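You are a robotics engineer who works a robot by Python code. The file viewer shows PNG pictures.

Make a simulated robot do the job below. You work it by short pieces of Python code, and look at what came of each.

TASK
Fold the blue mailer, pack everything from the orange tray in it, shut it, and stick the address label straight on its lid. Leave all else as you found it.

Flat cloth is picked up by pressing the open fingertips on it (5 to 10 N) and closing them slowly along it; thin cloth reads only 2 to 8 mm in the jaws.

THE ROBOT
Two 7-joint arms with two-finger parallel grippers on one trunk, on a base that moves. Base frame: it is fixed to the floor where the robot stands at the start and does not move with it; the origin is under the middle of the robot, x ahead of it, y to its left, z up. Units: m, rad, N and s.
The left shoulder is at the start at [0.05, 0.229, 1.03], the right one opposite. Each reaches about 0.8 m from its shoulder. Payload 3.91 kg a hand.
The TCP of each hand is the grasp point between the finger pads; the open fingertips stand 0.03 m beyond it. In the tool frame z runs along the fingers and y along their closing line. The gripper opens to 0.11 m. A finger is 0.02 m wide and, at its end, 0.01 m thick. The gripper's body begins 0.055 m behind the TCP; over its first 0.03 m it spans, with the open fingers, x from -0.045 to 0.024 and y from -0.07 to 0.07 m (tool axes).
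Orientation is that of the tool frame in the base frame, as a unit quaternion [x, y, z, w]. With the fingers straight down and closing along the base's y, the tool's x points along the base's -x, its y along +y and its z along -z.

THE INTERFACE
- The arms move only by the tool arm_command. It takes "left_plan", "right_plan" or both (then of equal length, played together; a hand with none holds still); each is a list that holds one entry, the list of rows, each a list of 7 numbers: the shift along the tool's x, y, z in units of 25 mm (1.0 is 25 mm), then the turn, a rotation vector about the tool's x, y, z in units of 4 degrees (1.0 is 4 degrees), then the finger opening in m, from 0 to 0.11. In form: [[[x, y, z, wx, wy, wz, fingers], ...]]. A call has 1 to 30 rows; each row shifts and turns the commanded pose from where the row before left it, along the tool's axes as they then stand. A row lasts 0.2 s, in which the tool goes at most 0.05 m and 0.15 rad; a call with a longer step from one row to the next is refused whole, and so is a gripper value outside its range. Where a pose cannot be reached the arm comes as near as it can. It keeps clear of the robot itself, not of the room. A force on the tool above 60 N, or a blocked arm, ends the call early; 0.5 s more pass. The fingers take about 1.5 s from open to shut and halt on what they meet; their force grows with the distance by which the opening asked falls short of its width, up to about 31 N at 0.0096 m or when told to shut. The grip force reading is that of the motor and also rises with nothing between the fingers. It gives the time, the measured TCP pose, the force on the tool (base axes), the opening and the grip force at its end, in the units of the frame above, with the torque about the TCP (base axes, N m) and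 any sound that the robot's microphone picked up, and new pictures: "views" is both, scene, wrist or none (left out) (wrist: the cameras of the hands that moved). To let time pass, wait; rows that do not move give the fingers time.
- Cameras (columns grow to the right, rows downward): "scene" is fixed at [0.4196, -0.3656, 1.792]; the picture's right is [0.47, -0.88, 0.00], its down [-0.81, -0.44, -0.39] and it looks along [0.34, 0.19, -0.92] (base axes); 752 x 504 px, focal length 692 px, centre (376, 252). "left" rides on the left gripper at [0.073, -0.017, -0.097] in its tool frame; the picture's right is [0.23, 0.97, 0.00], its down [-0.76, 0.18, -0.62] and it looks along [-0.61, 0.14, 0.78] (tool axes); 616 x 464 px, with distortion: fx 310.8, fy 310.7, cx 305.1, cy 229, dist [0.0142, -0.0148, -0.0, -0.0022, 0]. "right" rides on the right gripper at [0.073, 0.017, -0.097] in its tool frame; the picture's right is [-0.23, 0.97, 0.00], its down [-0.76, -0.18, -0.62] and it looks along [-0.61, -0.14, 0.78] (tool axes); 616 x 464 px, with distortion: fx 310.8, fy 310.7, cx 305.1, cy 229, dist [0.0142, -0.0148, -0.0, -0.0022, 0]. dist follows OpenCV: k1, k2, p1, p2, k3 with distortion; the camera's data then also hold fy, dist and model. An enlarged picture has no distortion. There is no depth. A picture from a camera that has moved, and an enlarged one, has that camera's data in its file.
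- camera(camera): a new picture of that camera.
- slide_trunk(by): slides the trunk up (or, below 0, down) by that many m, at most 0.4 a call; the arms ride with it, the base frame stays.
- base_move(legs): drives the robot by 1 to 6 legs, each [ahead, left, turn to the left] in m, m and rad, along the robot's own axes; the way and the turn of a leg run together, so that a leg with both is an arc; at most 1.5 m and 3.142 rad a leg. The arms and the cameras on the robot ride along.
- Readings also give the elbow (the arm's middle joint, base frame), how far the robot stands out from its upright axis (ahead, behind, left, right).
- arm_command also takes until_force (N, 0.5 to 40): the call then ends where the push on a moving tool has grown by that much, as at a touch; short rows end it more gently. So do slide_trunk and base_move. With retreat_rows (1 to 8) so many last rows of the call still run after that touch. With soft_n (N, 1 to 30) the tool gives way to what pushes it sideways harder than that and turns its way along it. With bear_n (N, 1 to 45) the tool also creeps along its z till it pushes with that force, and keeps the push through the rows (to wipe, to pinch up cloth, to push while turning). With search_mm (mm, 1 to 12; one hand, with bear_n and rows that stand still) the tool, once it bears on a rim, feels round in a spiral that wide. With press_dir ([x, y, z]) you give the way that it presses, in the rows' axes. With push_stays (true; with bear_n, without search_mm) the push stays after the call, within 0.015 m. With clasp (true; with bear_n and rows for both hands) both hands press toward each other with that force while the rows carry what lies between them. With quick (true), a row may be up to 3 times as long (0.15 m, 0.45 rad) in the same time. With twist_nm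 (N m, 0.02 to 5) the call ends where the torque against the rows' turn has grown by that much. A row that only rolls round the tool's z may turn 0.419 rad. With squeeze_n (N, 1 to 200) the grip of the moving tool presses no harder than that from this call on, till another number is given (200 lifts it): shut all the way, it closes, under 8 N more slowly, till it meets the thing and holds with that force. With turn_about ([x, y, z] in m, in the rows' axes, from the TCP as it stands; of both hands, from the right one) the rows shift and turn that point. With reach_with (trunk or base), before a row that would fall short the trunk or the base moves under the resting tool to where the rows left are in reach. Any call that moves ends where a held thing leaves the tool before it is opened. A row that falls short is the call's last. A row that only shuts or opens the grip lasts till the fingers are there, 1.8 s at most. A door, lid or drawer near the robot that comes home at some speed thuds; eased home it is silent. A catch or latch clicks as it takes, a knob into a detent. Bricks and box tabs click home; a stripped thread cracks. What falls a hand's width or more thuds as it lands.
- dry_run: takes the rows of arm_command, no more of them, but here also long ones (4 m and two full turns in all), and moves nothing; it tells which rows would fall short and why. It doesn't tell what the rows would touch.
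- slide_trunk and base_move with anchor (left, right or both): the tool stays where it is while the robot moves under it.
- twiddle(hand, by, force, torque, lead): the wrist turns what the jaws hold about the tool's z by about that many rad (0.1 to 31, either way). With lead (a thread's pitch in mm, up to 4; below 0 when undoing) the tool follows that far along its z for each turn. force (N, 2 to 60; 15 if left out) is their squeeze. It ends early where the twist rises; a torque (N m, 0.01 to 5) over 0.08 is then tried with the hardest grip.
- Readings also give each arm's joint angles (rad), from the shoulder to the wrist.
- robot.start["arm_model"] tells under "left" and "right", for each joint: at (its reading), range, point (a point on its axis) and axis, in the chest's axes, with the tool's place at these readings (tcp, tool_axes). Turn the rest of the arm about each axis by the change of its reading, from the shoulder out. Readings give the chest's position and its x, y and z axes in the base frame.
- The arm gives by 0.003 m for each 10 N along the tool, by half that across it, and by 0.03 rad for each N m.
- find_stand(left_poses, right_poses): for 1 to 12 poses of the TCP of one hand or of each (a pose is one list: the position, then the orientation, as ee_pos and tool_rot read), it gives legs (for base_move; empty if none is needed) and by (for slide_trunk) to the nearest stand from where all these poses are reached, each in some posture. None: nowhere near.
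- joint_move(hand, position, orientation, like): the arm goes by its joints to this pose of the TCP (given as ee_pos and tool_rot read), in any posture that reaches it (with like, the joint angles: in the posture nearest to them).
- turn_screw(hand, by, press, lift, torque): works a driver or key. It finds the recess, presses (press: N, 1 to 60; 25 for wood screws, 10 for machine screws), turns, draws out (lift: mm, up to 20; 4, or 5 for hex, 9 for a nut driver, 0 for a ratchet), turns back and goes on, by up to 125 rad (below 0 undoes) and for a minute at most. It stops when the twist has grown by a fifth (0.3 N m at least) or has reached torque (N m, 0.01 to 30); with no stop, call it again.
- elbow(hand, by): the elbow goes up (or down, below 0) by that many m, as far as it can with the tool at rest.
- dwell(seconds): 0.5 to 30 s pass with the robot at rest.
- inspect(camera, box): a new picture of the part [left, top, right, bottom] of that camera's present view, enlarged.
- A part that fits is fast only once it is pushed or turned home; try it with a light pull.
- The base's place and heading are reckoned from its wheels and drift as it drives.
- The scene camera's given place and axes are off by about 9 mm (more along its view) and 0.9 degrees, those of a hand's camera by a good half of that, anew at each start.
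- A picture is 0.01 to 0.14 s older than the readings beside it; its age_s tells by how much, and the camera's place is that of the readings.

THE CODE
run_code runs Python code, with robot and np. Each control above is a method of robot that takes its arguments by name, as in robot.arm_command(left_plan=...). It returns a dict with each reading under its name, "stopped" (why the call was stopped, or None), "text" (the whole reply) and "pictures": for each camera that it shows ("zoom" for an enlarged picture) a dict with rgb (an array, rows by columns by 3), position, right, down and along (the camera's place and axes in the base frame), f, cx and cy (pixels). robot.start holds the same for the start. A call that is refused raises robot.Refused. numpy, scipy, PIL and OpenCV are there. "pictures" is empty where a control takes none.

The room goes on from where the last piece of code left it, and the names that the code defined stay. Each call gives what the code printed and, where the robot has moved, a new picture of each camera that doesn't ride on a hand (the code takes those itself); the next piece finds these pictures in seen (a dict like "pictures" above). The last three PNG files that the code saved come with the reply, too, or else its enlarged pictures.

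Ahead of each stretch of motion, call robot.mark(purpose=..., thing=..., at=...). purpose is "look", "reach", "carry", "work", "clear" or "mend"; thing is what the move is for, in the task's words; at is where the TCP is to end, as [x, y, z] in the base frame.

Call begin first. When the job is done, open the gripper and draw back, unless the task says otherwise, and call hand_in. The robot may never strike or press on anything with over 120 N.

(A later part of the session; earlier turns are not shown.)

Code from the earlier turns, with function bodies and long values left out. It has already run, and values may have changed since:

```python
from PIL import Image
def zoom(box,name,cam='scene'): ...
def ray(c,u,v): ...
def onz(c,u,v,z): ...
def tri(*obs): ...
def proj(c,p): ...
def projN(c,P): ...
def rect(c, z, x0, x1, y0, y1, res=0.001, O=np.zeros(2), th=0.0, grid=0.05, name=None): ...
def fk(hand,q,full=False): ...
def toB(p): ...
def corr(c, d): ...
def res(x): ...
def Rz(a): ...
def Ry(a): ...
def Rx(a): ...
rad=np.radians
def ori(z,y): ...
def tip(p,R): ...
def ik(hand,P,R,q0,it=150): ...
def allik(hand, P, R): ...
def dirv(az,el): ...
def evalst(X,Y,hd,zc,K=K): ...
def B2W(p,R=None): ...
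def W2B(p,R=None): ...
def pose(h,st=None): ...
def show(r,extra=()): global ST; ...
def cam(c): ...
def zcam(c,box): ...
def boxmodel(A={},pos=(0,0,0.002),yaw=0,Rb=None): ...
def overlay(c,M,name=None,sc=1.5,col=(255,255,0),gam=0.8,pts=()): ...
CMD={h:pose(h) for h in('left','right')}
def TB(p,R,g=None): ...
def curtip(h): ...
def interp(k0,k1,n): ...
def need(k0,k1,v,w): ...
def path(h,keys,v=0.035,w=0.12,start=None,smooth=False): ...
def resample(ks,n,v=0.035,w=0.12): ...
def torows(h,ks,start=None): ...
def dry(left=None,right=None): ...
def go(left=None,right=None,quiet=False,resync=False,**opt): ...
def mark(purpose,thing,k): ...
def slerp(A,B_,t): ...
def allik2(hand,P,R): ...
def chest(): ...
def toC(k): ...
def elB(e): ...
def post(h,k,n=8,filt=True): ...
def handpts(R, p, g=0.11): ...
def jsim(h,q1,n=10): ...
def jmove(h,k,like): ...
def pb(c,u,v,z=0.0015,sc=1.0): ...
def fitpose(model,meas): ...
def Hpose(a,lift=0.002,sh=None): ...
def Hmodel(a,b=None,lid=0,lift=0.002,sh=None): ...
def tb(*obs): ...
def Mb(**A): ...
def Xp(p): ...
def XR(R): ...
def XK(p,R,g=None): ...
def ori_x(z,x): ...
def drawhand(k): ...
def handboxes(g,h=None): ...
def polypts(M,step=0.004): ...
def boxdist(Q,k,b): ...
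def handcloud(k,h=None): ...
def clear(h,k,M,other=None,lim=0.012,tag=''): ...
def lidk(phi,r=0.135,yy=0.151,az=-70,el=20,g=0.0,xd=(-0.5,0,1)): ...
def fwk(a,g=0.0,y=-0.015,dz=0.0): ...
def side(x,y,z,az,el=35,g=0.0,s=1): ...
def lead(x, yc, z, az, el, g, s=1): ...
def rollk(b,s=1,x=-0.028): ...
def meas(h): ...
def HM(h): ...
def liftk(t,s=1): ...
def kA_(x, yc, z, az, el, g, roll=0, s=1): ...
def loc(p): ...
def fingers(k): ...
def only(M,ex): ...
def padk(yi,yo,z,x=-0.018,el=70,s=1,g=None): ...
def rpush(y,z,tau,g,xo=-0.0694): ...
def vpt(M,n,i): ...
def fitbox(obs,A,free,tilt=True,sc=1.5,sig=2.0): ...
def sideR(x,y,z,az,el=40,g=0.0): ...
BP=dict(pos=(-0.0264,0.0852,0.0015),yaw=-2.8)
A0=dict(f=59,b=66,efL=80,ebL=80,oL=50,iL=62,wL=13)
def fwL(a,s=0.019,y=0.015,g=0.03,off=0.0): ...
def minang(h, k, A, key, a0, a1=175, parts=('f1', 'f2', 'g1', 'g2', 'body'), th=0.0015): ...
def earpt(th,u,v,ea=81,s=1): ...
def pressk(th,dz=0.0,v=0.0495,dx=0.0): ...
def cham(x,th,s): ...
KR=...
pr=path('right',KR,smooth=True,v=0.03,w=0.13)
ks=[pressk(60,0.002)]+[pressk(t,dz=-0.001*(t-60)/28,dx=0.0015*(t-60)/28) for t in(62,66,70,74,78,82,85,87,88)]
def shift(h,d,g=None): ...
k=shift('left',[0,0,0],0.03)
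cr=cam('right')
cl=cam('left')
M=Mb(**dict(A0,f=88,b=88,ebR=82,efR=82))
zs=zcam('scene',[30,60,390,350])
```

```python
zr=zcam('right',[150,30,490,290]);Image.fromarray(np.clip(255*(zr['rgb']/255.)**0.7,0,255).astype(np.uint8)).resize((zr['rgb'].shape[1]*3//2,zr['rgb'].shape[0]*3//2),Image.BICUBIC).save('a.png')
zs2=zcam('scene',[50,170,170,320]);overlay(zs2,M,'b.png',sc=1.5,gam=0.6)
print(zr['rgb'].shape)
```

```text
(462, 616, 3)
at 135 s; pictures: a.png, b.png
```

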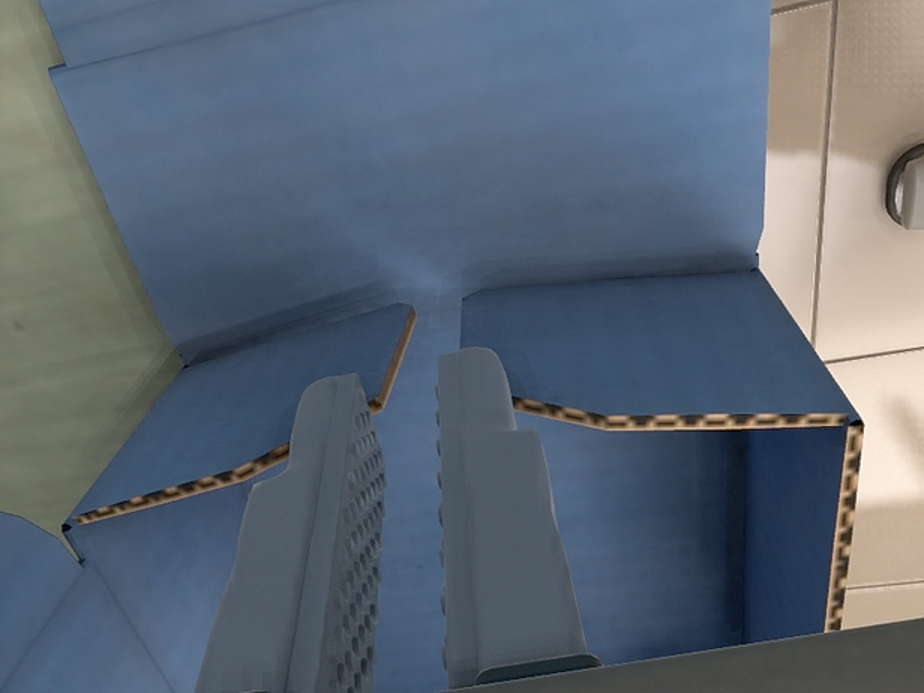

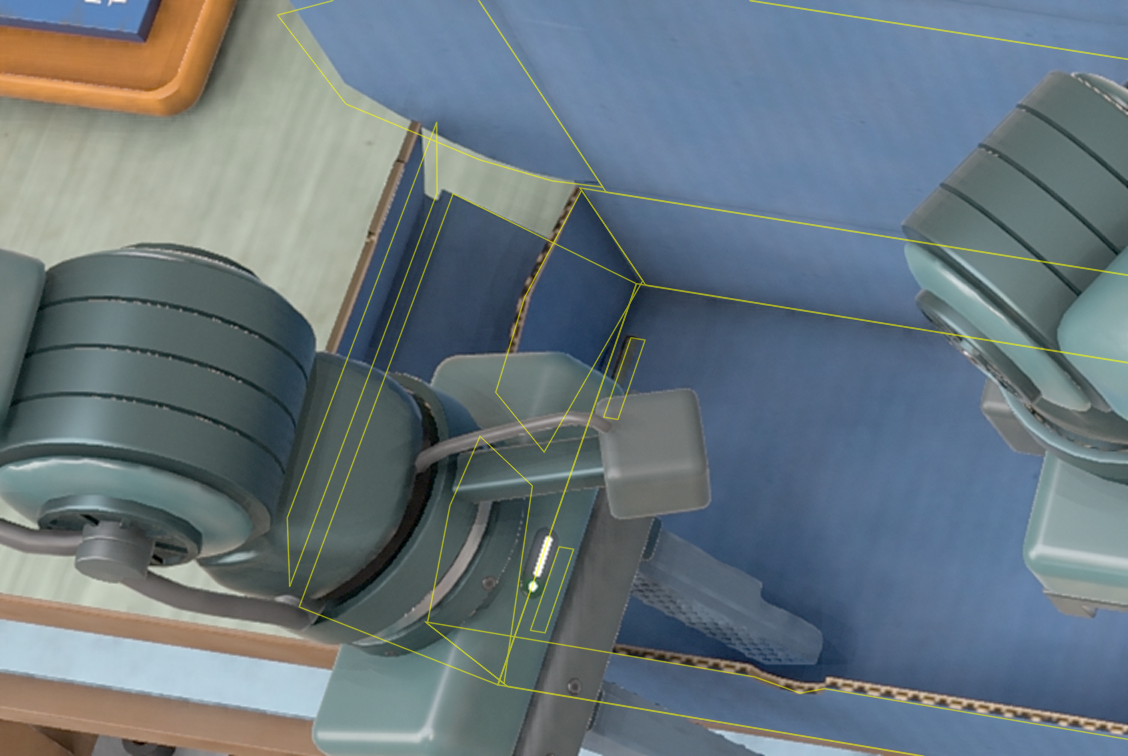

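```python
obs=[(zr,'oR',2,(50,70)),(zr,'b',0,(183,355)),(zr,'b',3,(66,527)),(zr,'f',0,(757,265)),(zr,'f',6,(856,423)),(zr,'efR',3,(604,421)),(zr,'ebR',3,(237,474)),(zr,'ebR',2,(374,405)),(zr,'ebR',1,(412,310)),(zr,'efR',1,(462,300)),
(zs2,'b',1,(641,285)),(zs2,'b',2,(582,187)),(zs2,'oL',2,(443,191)),(zs2,'iL',2,(416,123)),(zs2,'ebL',3,(527,290)),(zs2,'f',4,(800,689))]
x,M=fitbox(obs,dict(A0,f=89,b=87,ebR=82,efR=82),['f','b','ebR','efR','oL','iL','ebL'],tilt=False)
overlay(zs2,M,'b.png',gam=0.6)
```

```text
pos [-0.0242  0.084   0.0012] roll,pitch,yaw [-0.1  0.  -2. ] {'f': 87.1, 'b': 86.5, 'ebR': 82.7, 'efR': 83.7, 'oL': 44.1, 'iL': 65.3, 'ebL': 79.5} res px [13. 13.  6. 10.  8.  8.  3.  3.  5.  2.  7.  6.  7.  0.  1.  8.]
at 135 s; pictures: b.png
```

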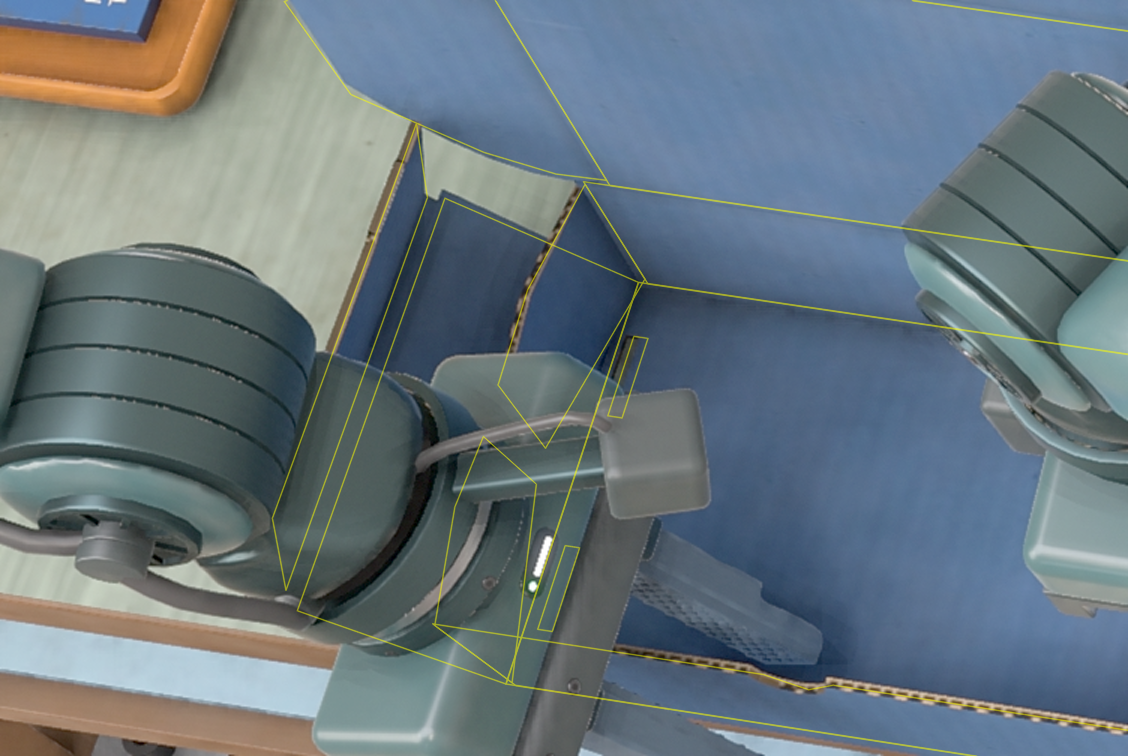

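```python
BP=dict(pos=(-0.0245,0.0847,0.0015),yaw=-2.1)
A1=dict(f=87.5,b=86.5,ebR=83,efR=83,efL=82,ebL=80,oL=44,iL=65,wL=13)
M=Mb(**A1)
def chain(al,be,d,off=0.0015):
    g=rad(al+be);return np.array([0.108+0.07*np.cos(rad(al))+d*np.cos(g)+off*np.sin(g),0.0015+0.07*np.sin(rad(al))+d*np.sin(g)-off*np.cos(g)])
def rk(y,z,g=0.06,x=-0.028,s=1): return lead(x,y,z+0.0034,0,70,g,s)   # 3.4 mm: lower corner of the tilted fingertip
CMD['left']=pose('left')
k0=curtip('left');R1=rk(0.15,0.1)[1]
KL=[(k0[0]+[0,0.02,0.055],k0[1],0.03),(Xp([-0.06,0.09,0.135]),slerp(k0[1],R1,0.35),0.04),(Xp([-0.04,0.19,0.15]),slerp(k0[1],R1,0.8),0.06),rk(0.165,0.115),rk(0.156,0.09)]
pl=path('left',KL,smooth=True,w=0.14)
for k in pl: clear('left',k,M,meas('right'),0.015,'%s'%loc(k[0]).round(3))
AB=[(44,65,0.040),(55,71,0.040),(66,78,0.041),(76,87,0.043),(83,97,0.046)]
RK=[rk(*chain(*a)) for a in AB]
for a,k in zip(AB,RK): clear('left',k,Mb(**dict(A1,oL=a[0],iL=a[1])),meas('right'),0.015,'%s %s'%(a,chain(*a).round(4)))
PK=[padk(0.079,0.139,0.067,x=-0.026),padk(0.077,0.126,0.057,x=-0.023),padk(0.077,0.113,0.048,x=-0.02),padk(0.081,0.111,0.038),padk(0.090,0.1105,0.029)]
for k in PK: clear('left',k,only(Mb(**dict(A1,oL=90,iL=180)),['iL']),meas('right'),0.008,'%s'%loc(k[0]).round(3))
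dry(left=pl+RK+PK)
```

```text
[-0.067  0.03   0.052] bench 49 | f1-f 13, g1-f 13
[-0.066  0.044  0.08 ] bench 77 | 
[-0.064  0.058  0.099] bench 96 | 
[-0.063  0.071  0.113] bench 110 | 
[-0.06   0.085  0.123] bench 120 | 
[-0.058  0.1    0.132] bench 129 | 
[-0.055  0.117  0.137] bench 134 | 
[-0.051  0.134  0.142] bench 139 | 
[-0.047  0.153  0.144] bench 141 | 
[-0.044  0.169  0.145] bench 142 | 
[-0.04   0.184  0.143] bench 140 | 
[-0.035  0.196  0.137] bench 134 | 
[-0.03   0.201  0.123] bench 120 | 
[-0.028  0.196  0.093] bench 91 | f1-iL 13, g1-iL 14
(44, 65, 0.04) [0.1467 0.0884] bench 89 | f1-iL 4, g1-iL 5
(55, 71, 0.04) [0.1259 0.0921] bench 93 | f1-iL 4, g1-iL 11
(66, 78, 0.041) [0.1042 0.0908] bench 92 | f1-iL 4
(76, 87, 0.043) [0.0843 0.0834] bench 84 | f1-iL 4
(83, 97, 0.046) [0.0705 0.0725] bench 73 | f1-iL 4
[-0.026  0.109  0.067] bench 65 | 
[-0.023  0.102  0.057] bench 55 | 
[-0.02   0.095  0.048] bench 46 | f2-efL 0, f2-oL 5, g2-efL 5, g2-oL 5
[-0.018  0.096  0.038] bench 36 | f2-efL -2, f2-oL 3, g2-efL 0, g2-oL 3
[-0.018  0.1    0.029] bench 27 | f2-efL -2, f2-oL 2, g2-efL -2, g2-oL 2
dry: every row is in reach
at 135 s; pictures: scene
```

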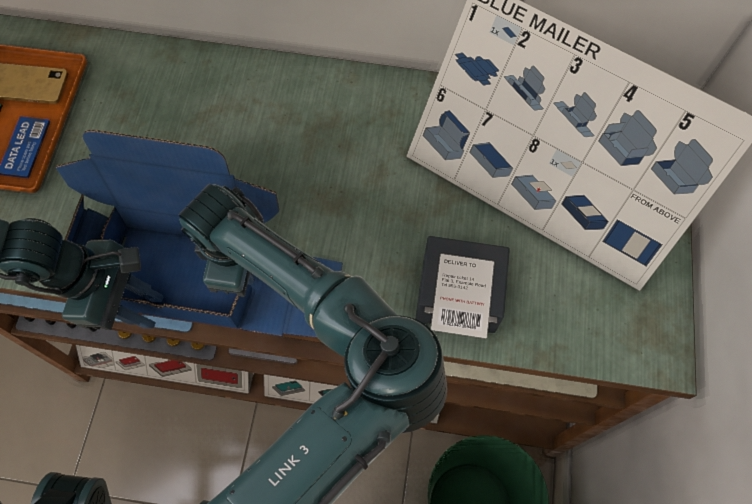

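```python
mark('reach','blue mailer left side wall',KL[-1])
r=go(left=pl)
cl=cam('left');overlay(cl,M,'l.png')
zs=zcam('scene',[30,120,330,350]);overlay(zs,M,'s.png',sc=1.5)
```

```text
t 138.3 stopped: None
  left tipB [-0.0457  0.2801  0.0939] z [ 0.34 -0.02 -0.94] y [-0.04 -1.    0.  ] F_B [ 0.2 -0.7 -0.2] T_B [0.   0.01 0.  ] w 0.0601 gf 0.0
  right tipB [-0.028  -0.0265  0.0519] z [ 0.09 -0.   -1.  ] y [-0.99  0.05 -0.09] F_B [ 0.5 -1.5  8.7] T_B [-0.05 -0.05 -0.01] w 0.0125 gf 0.0
  | left joints allow a turn about the tool's z of: [4.712, -1.571]
at 138 s; pictures: scene, l.png, s.png
```

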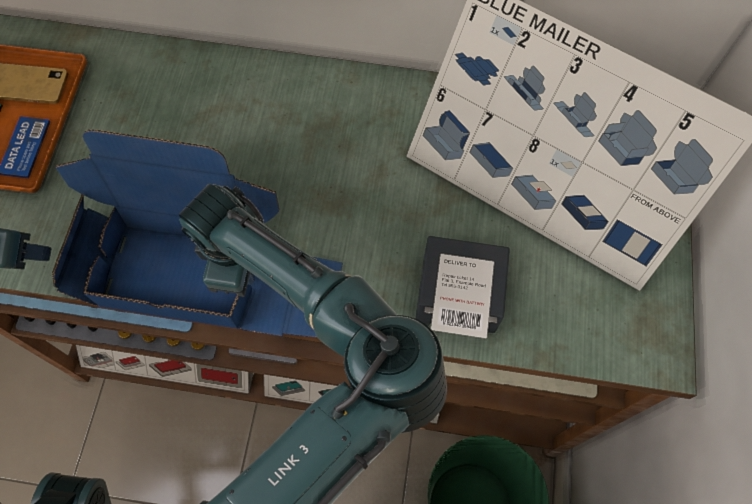

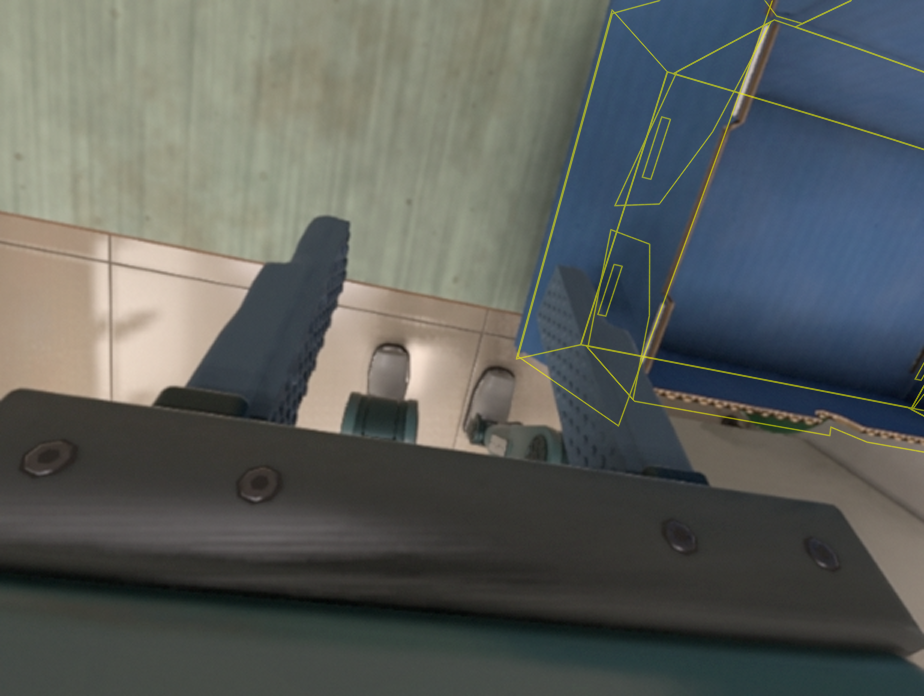

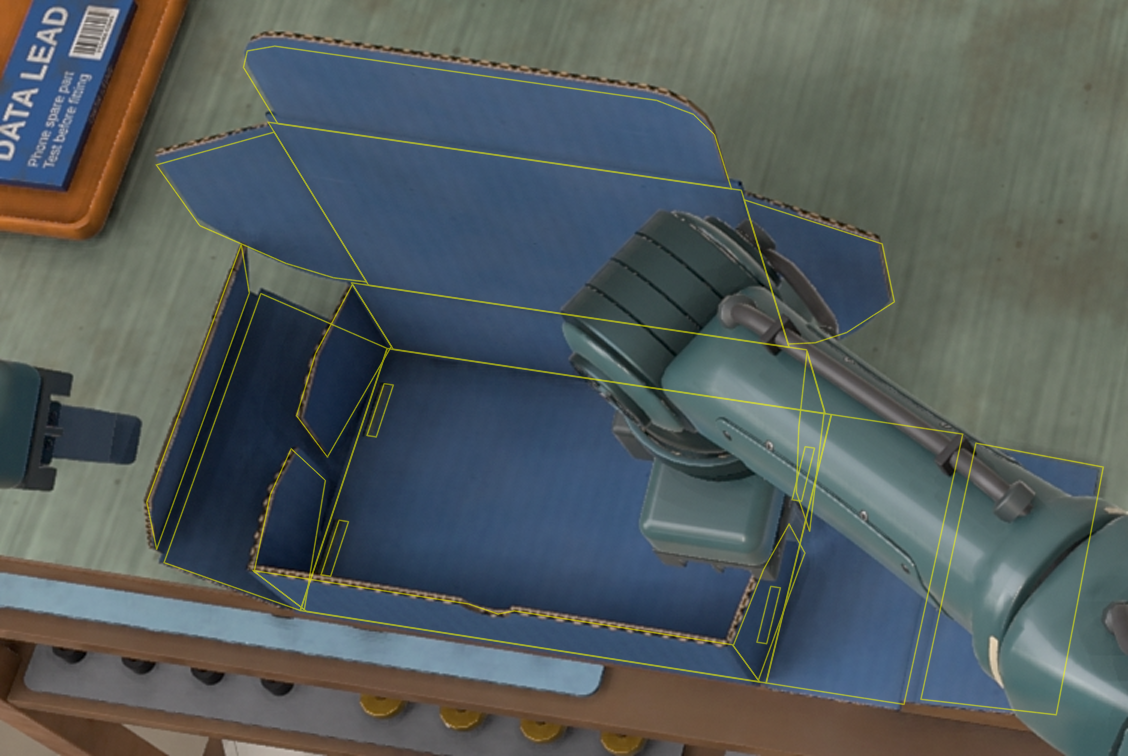

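```python
mark('work','blue mailer left side wall',PK[-1])
r=go(left=path('left',RK+PK[:1],v=0.012,smooth=True))
cl=cam('left');M2=Mb(**dict(A1,oL=88,iL=100,efL=90,ebL=90));overlay(cl,M2,'l.png')
zs=zcam('scene',[30,120,330,350]);overlay(zs,M2,'s.png',sc=1.5)
```

```text
t 140.5 stopped: None
  left tipB [-0.0482  0.1943  0.0676] z [ 0.34 -0.02 -0.94] y [-0.04 -1.    0.  ] F_B [-0.8  0.7  2.3] T_B [-0.04  0.03  0.01] w 0.0601 gf 0.0
  right tipB [-0.0281 -0.0265  0.0519] z [ 0.09 -0.   -1.  ] y [-0.99  0.05 -0.09] F_B [ 0.3 -0.8  8. ] T_B [ 0.   -0.02 -0.04] w 0.0125 gf 0.1
  | left joints allow a turn about the tool's z of: [4.887, -2.094]
at 141 s; pictures: scene, l.png, s.png
```

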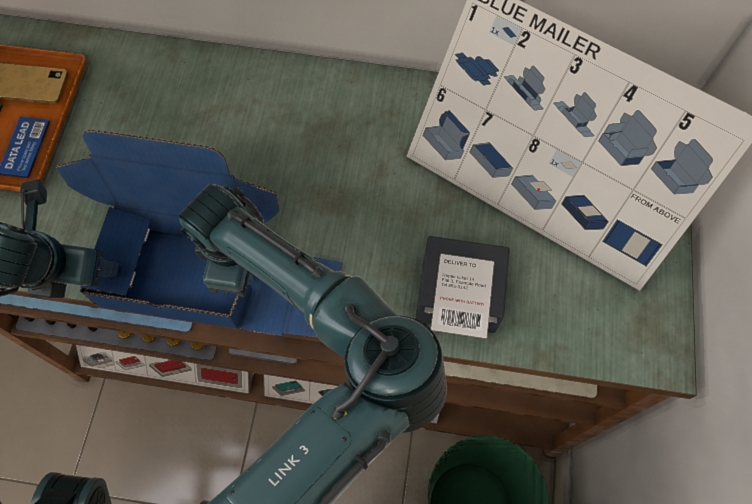

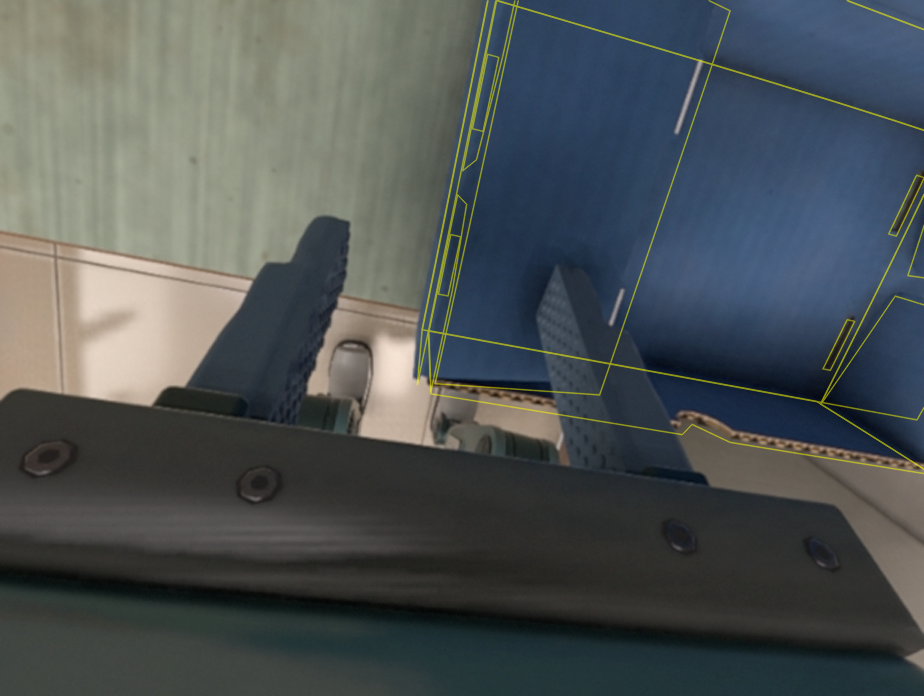

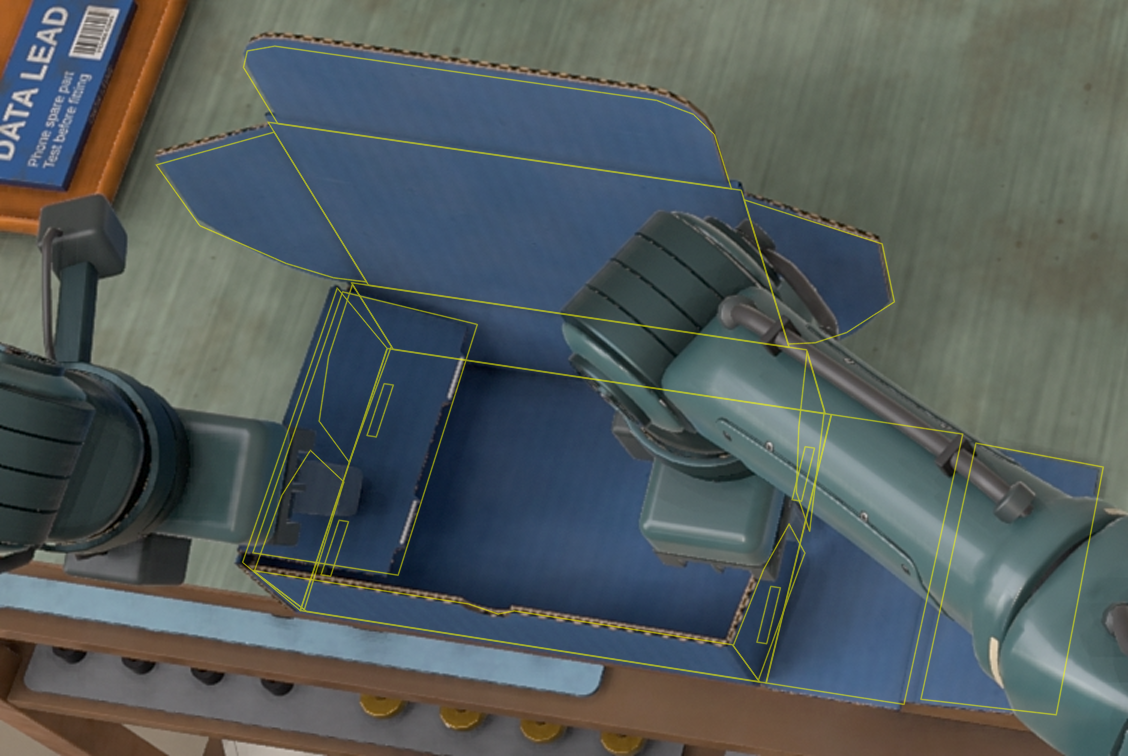

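```python
r=go(left=path('left',PK[1:],v=0.005),until_force=15)
cl=cam('left');M2=Mb(**dict(A1,oL=90,iL=160,efL=90,ebL=90));overlay(cl,M2,'l.png')
zs=zcam('scene',[30,120,330,350]);overlay(zs,M2,'s.png',sc=1.5)
```

```text
t 143.2 stopped: None
  left tipB [-0.0395  0.185   0.0313] z [ 0.34 -0.01 -0.94] y [-0.04 -1.   -0.  ] F_B [-0.5  2.   6.9] T_B [-0.02 -0.   -0.04] w 0.0221 gf 4.1
  right tipB [-0.028  -0.0263  0.052 ] z [ 0.09 -0.   -1.  ] y [-0.99  0.05 -0.09] F_B [ 0.5 -0.5  8.3] T_B [-0.01  0.03 -0.02] w 0.0125 gf 0.0
  | left joints allow a turn about the tool's z of: [4.887, -1.92]
  lag left [-0.0007 -0.0006  0.0023] 0.005
at 143 s; pictures: scene, l.png, s.png
```

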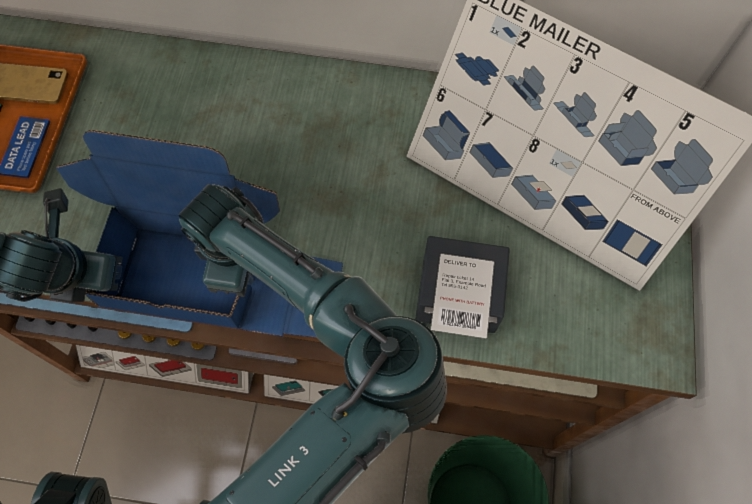

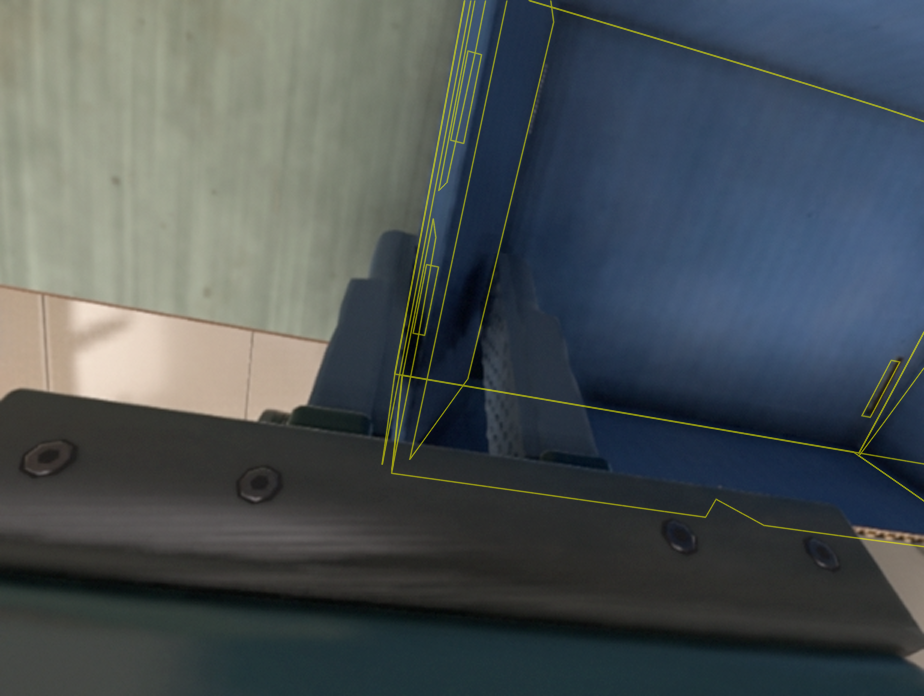

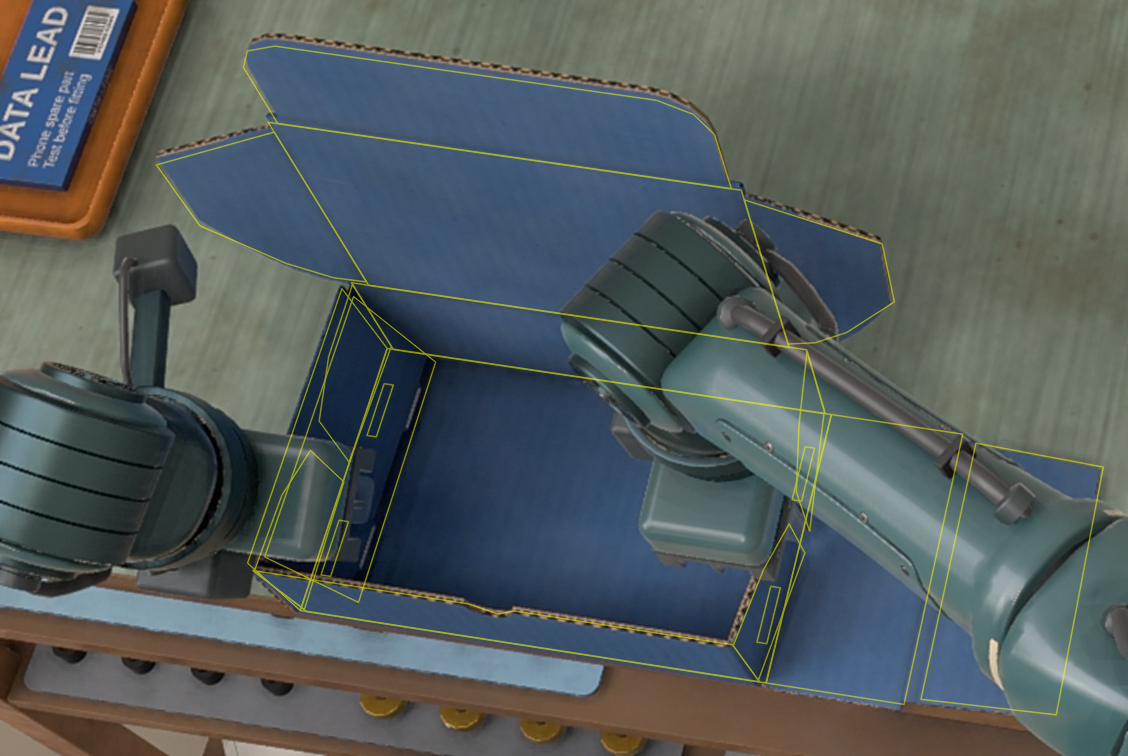

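```python
ks=[padk(0.094,0.1103,0.029),padk(0.098,0.110,0.029),padk(0.1,0.1096,0.029,g=0.006),padk(0.1,0.1096,0.029,g=0.0),padk(0.1,0.1096,0.029,g=0.0)]
r=go(left=ks)
print([l for l in r['text'].split('\n') if 'sound' in l.lower() or 'click' in l.lower()])
cl=cam('left');M2=Mb(**dict(A1,oL=90,iL=180,efL=90,ebL=90));overlay(cl,M2,'l.png',gam=0.6)
zs=zcam('scene',[70,170,190,320]);overlay(zs,{},'s.png',sc=1.5,gam=0.55)
```

```text
t 144.4 stopped: None
  left tipB [-0.0384  0.1895  0.0302] z [ 0.34 -0.02 -0.94] y [-0.04 -1.    0.01] F_B [0.3 0.3 4.2] T_B [-0.03  0.   -0.01] w 0.0126 gf 23.5
  right tipB [-0.0281 -0.0264  0.0519] z [ 0.09 -0.   -1.  ] y [-0.99  0.05 -0.09] F_B [0.5 0.5 8. ] T_B [ 0.03 -0.   -0.03] w 0.0126 gf 0.1
  | left joints allow a turn about the tool's z of: [4.887, -2.094]
[]
at 145 s; pictures: scene, l.png, s.png
```

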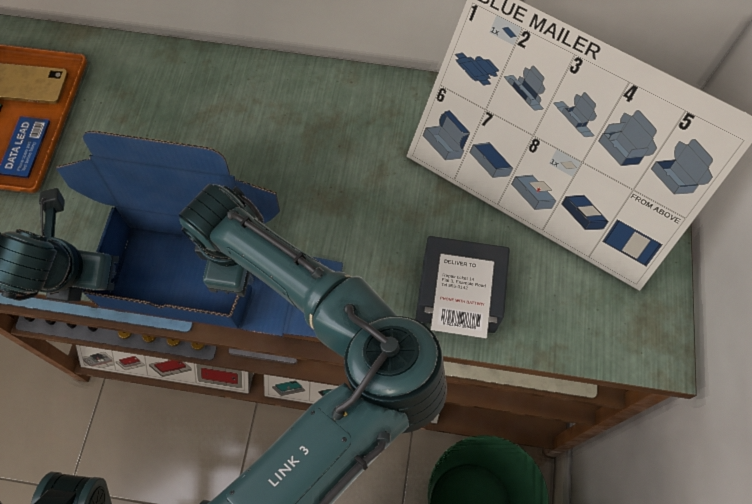

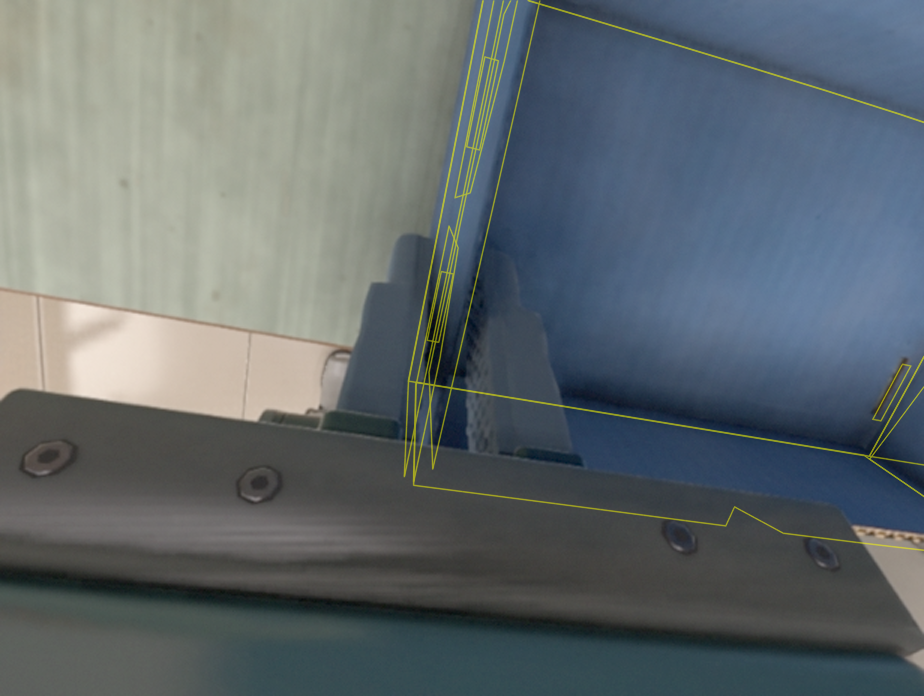

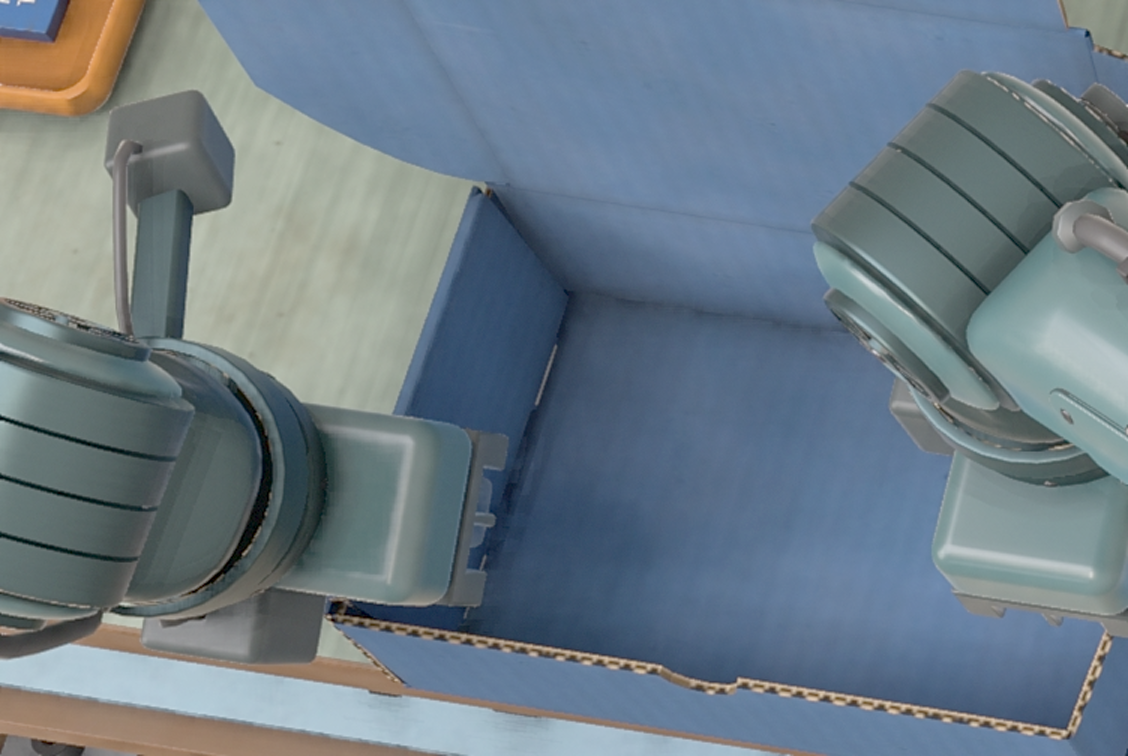

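```python
r=robot.dwell(seconds=0.8);show(r);print(r['text'][:300])
zs=zcam('scene',[95,200,175,320]);overlay(zs,{},'s.png',sc=1.5,gam=0.55)
zl=zcam('left',[260,0,420,160]);overlay(zl,{},'l.png',sc=1.5,gam=0.55)
```

```text
t 147.1 stopped: None
  left tipB [-0.0398  0.1918  0.0292] z [ 0.34 -0.01 -0.94] y [-0.04 -1.   -0.  ] F_B [-2.1  3.2  3.3] T_B [ 0.08  0.08 -0.21] w 0.0082 gf 31.2
  right tipB [-0.0281 -0.0266  0.0518] z [ 0.09 -0.   -1.  ] y [-0.99  0.04 -0.09] F_B [ 0.  -0.8  8.1] T_B [-0.02 -0.   -0.01] w 0.0122 gf 0.0
time_s: 147.1
left_ee_pos: [0.5621, 0.1544, 0.8586]
left_tool_rot: [0.972, 0.159, 0.168, -0.029]
left_force: [-3.1, 2.2, 3.3]
left_mean force: [-2.99, 3.31, 3.56]
left_torque: [0.05, 0.1, -0.21]
left_gripper_width: 0.0082
left_grasp_force: 31.2
left_joint angles: [1.639, 0.298, -2.157, 1.812, -2.049
at 147 s; pictures: scene, s.png, l.png
```

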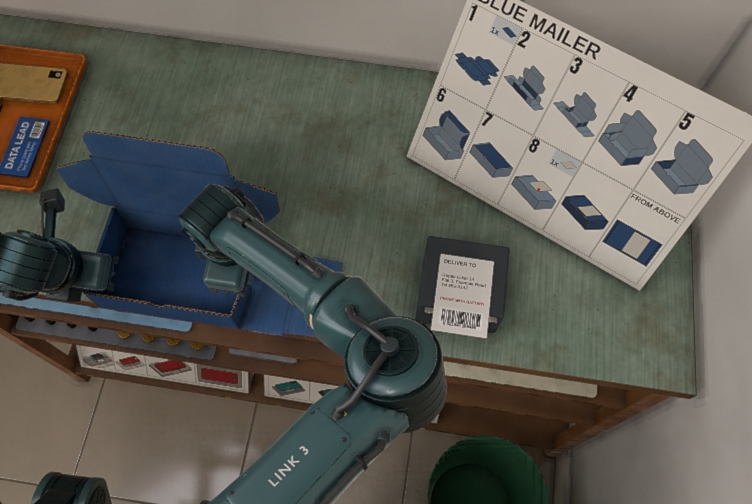

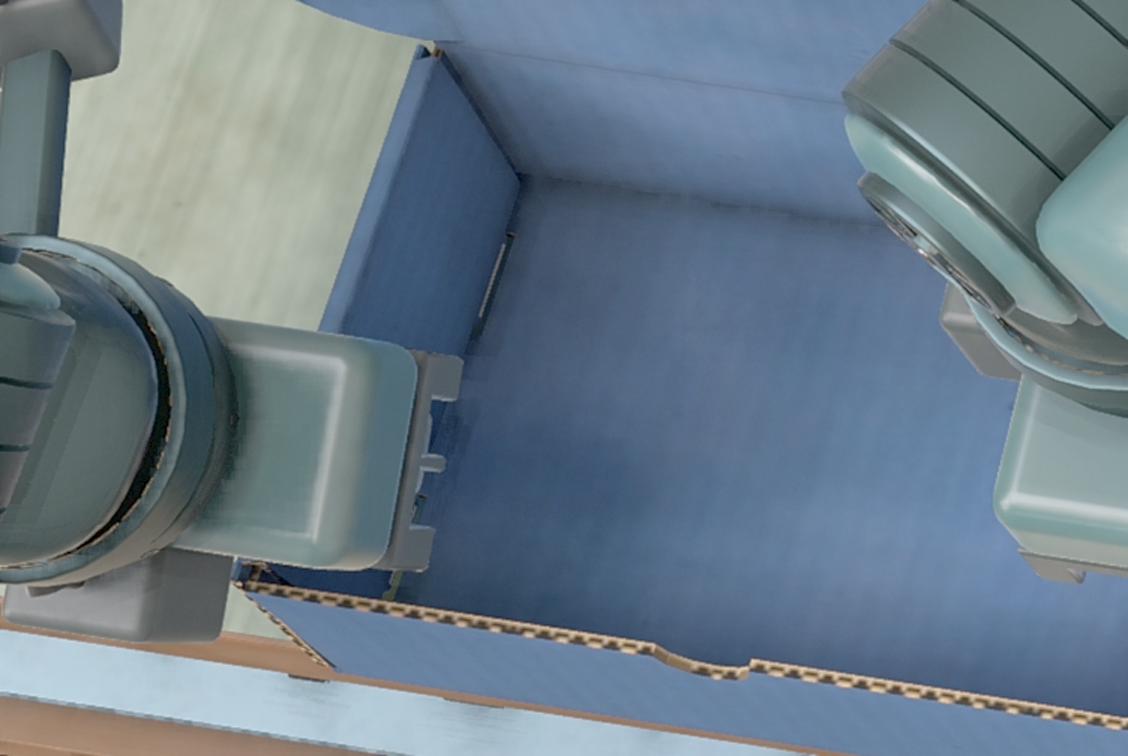

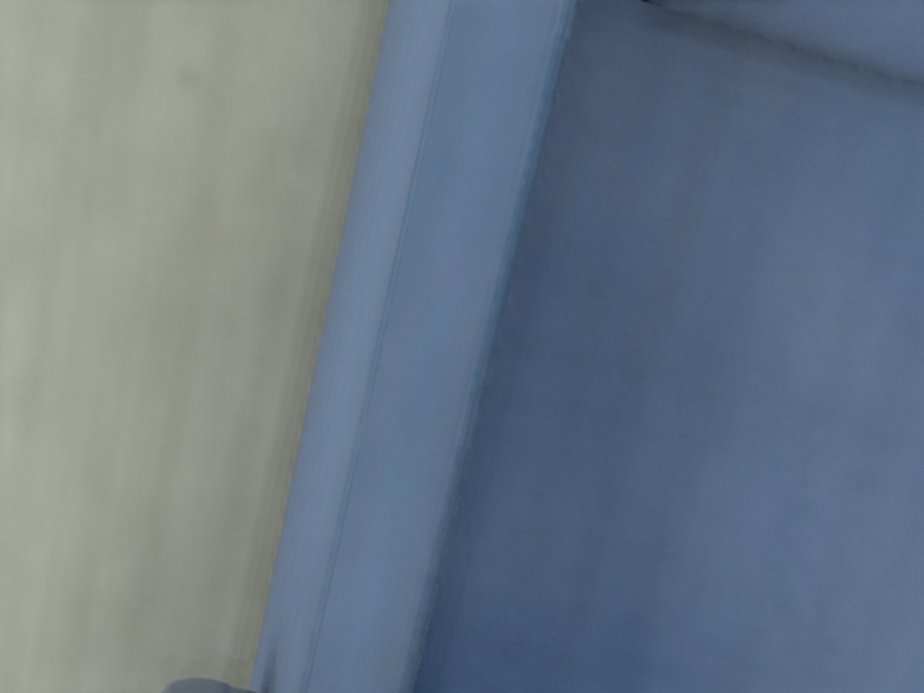

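```python
print([l for l in r['text'].split('\n') if not l.startswith(('left_','right_'))])
def toolpts(h,P):
    k=meas(h);return k[0]-0.03*k[1][:,2]+np.array(P)@k[1].T
def boxlines(h,x0,x1,y0,y1,z0,z1):
    c=[(x0,y0),(x1,y0),(x1,y1),(x0,y1)]
    pts=[(*c[0],z0),(*c[1],z0),(*c[2],z0),(*c[3],z0),(*c[0],z0),(*c[0],z1),(*c[1],z1),(*c[1],z0),(*c[1],z1),(*c[2],z1),(*c[2],z0),(*c[2],z1),(*c[3],z1),(*c[3],z0),(*c[3],z1),(*c[0],z1)]
    return toolpts(h,pts)
zs=zcam('scene',[20,200,150,320]);overlay(zs,{'a':boxlines('left',-.024,.024,-.062,.062,-.055,-.065),'b':boxlines('left',-.045,-.024,-.02,.02,-.075,-.11)},'s.png',gam=0.55)
zs3=zcam('scene',[170,190,290,310]);overlay(zs3,{'a':boxlines('right',-.024,.024,-.062,.062,-.055,-.065),'b':boxlines('right',-.045,-.024,-.02,.02,-.075,-.11)},'s2.png',gam=0.55)
zz=zcam('scene',[110,225,150,262]);overlay(zz,{},'s3.png',gam=0.55)
```

```text
['time_s: 147.1', 'trunk travel left (down, up): [-0.41, 0.093]', 'robot x, y, heading: [0.1517, -0.0281, 0.285]', 'stands out: [0.537, 0.295, 0.37, 0.466]', 'chest position: [0.1463, -0.0272, 1.19]', 'chest axes: [[0.9598, 0.2805, 0.0011], [-0.2805, 0.9598, -0.0005], [-0.0012, 0.0002, 1.0]]']
at 147 s; pictures: s.png, s2.png, s3.png
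```

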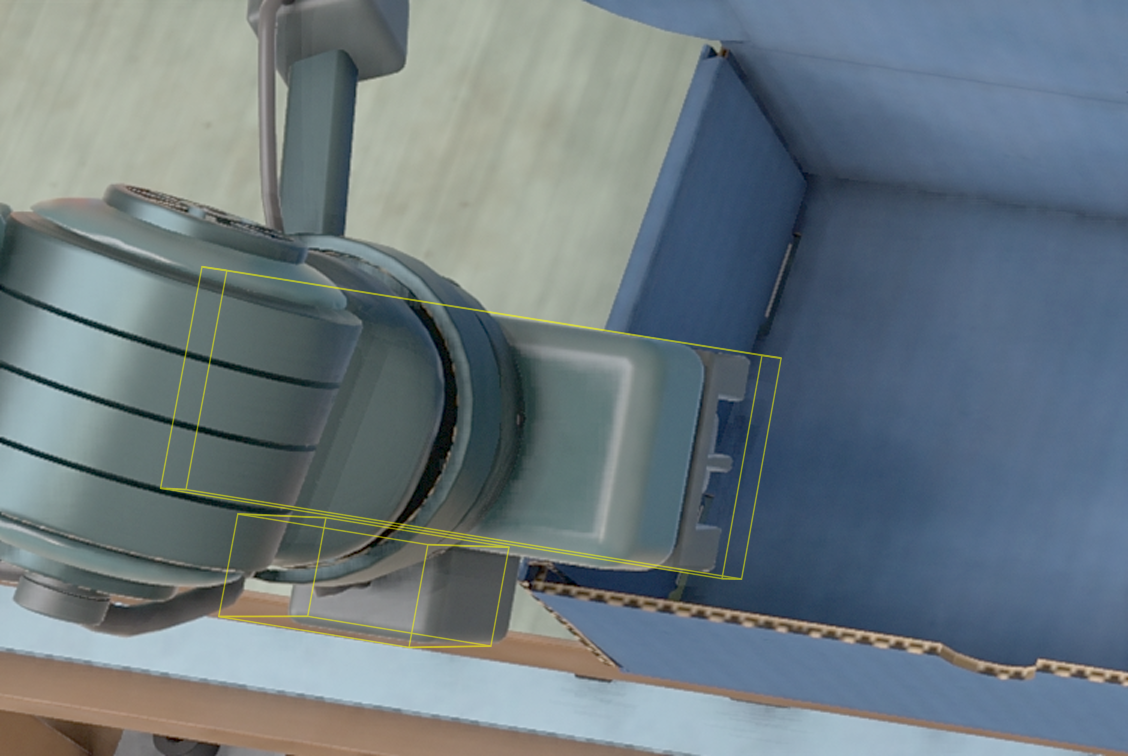

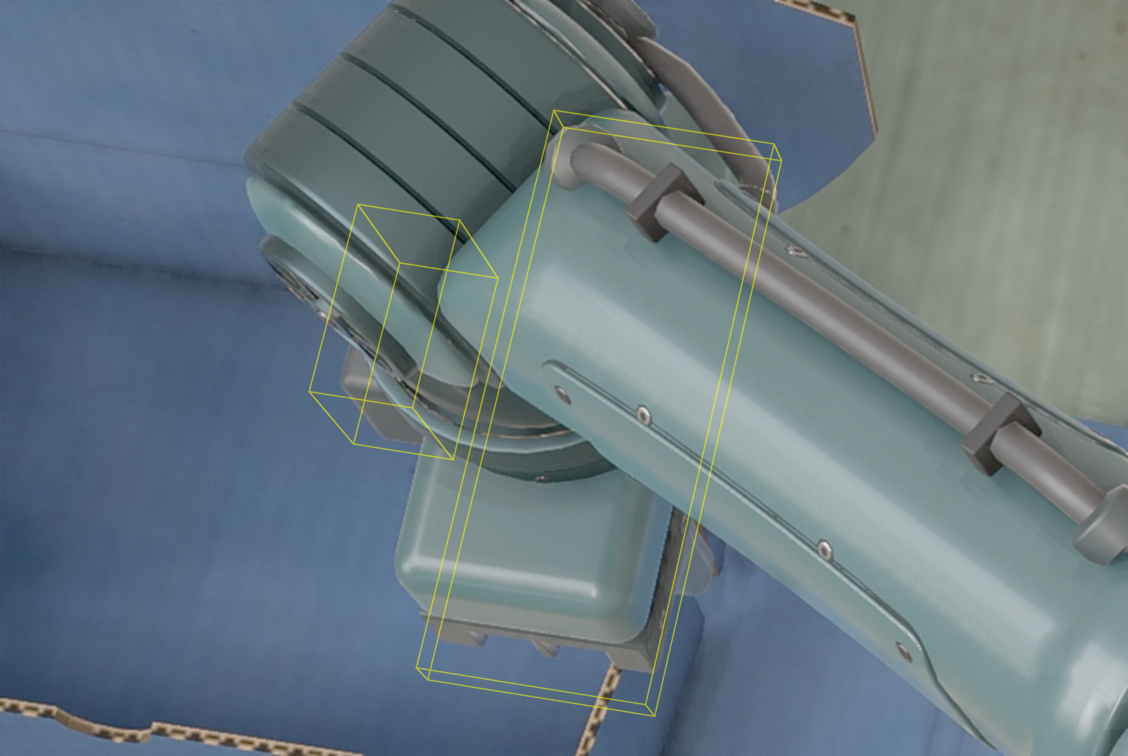

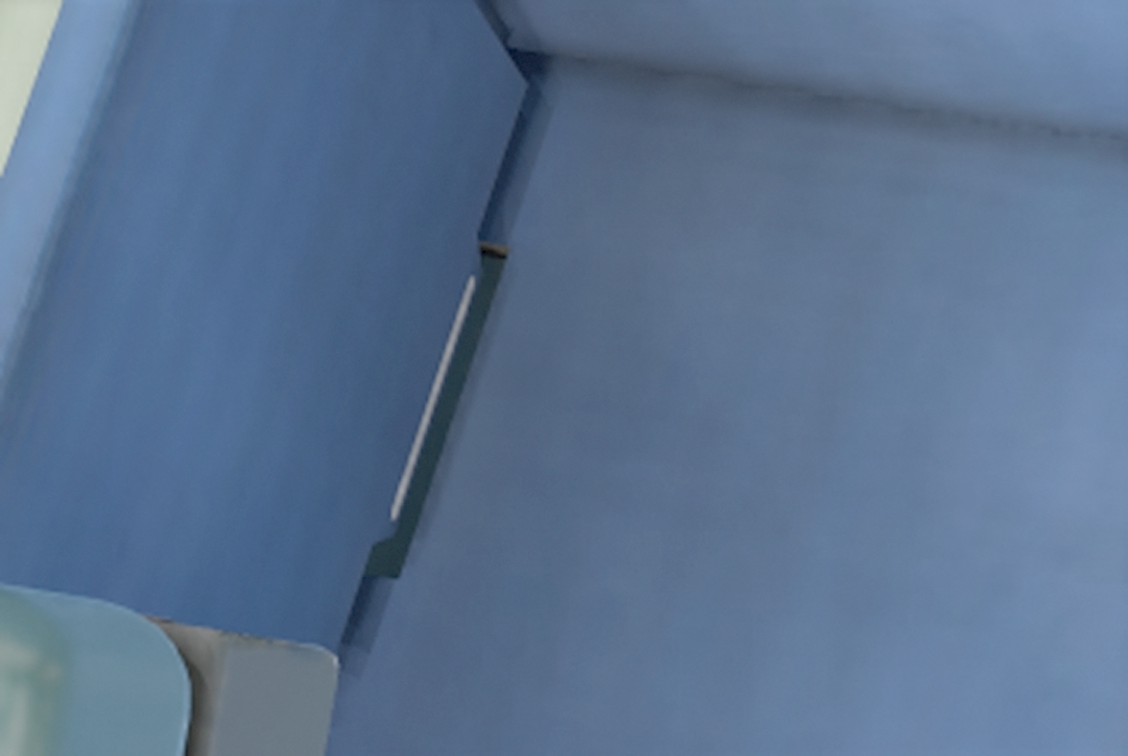

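```python
print('meas',loc(meas('left')[0]),'cmd',loc(curtip('left')[0]))
def strad(x,yc,z,el,g,tilt=0,s=1,camx=1):
    R=Rx(rad(tilt*s))@ori_x(dirv(0,el),[camx,0,camx]);return XK([x,s*yc,z],R,g)
yc=loc(curtip('left')[0])[1]
SL=[strad(-0.018,yc-0.003,0.029,70,0.0125),strad(0.012,yc-0.003,0.032,59,0.0125,1.5),strad(0.045,yc-0.0025,0.035,48,0.0125,3)]
print(SL[-1][1].T)
M2=Mb(**dict(A1,oL=90,iL=180,efL=90,ebL=90))
for k in SL+[strad(0.045,yc+0.001,0.021,48,0.01,3)]: clear('left',k,only(M2,['iL','oL','efL','ebL']),meas('right'),0.015,'%s'%loc(k[0]).round(3))
dry(left=path('left',SL,v=0.012,w=0.06)+[strad(0.045,yc+0.001,0.018,48,0.01,3)])
```

```text
meas [-0.0192  0.1065  0.0292] cmd [-0.018   0.1048  0.029 ]
[[ 0.7414 -0.0622  0.6682]
 [-0.0366 -0.998  -0.0523]
 [ 0.6701  0.0143 -0.7421]]
[-0.018  0.102  0.029] bench 27 | 
[0.012 0.102 0.032] bench 27 | 
[0.045 0.102 0.035] bench 28 | 
[0.045 0.106 0.021] bench 15 | f1-floor 12, f2-floor 13, body-f 9
dry: every row is in reach
at 147 s; pictures: scene
```

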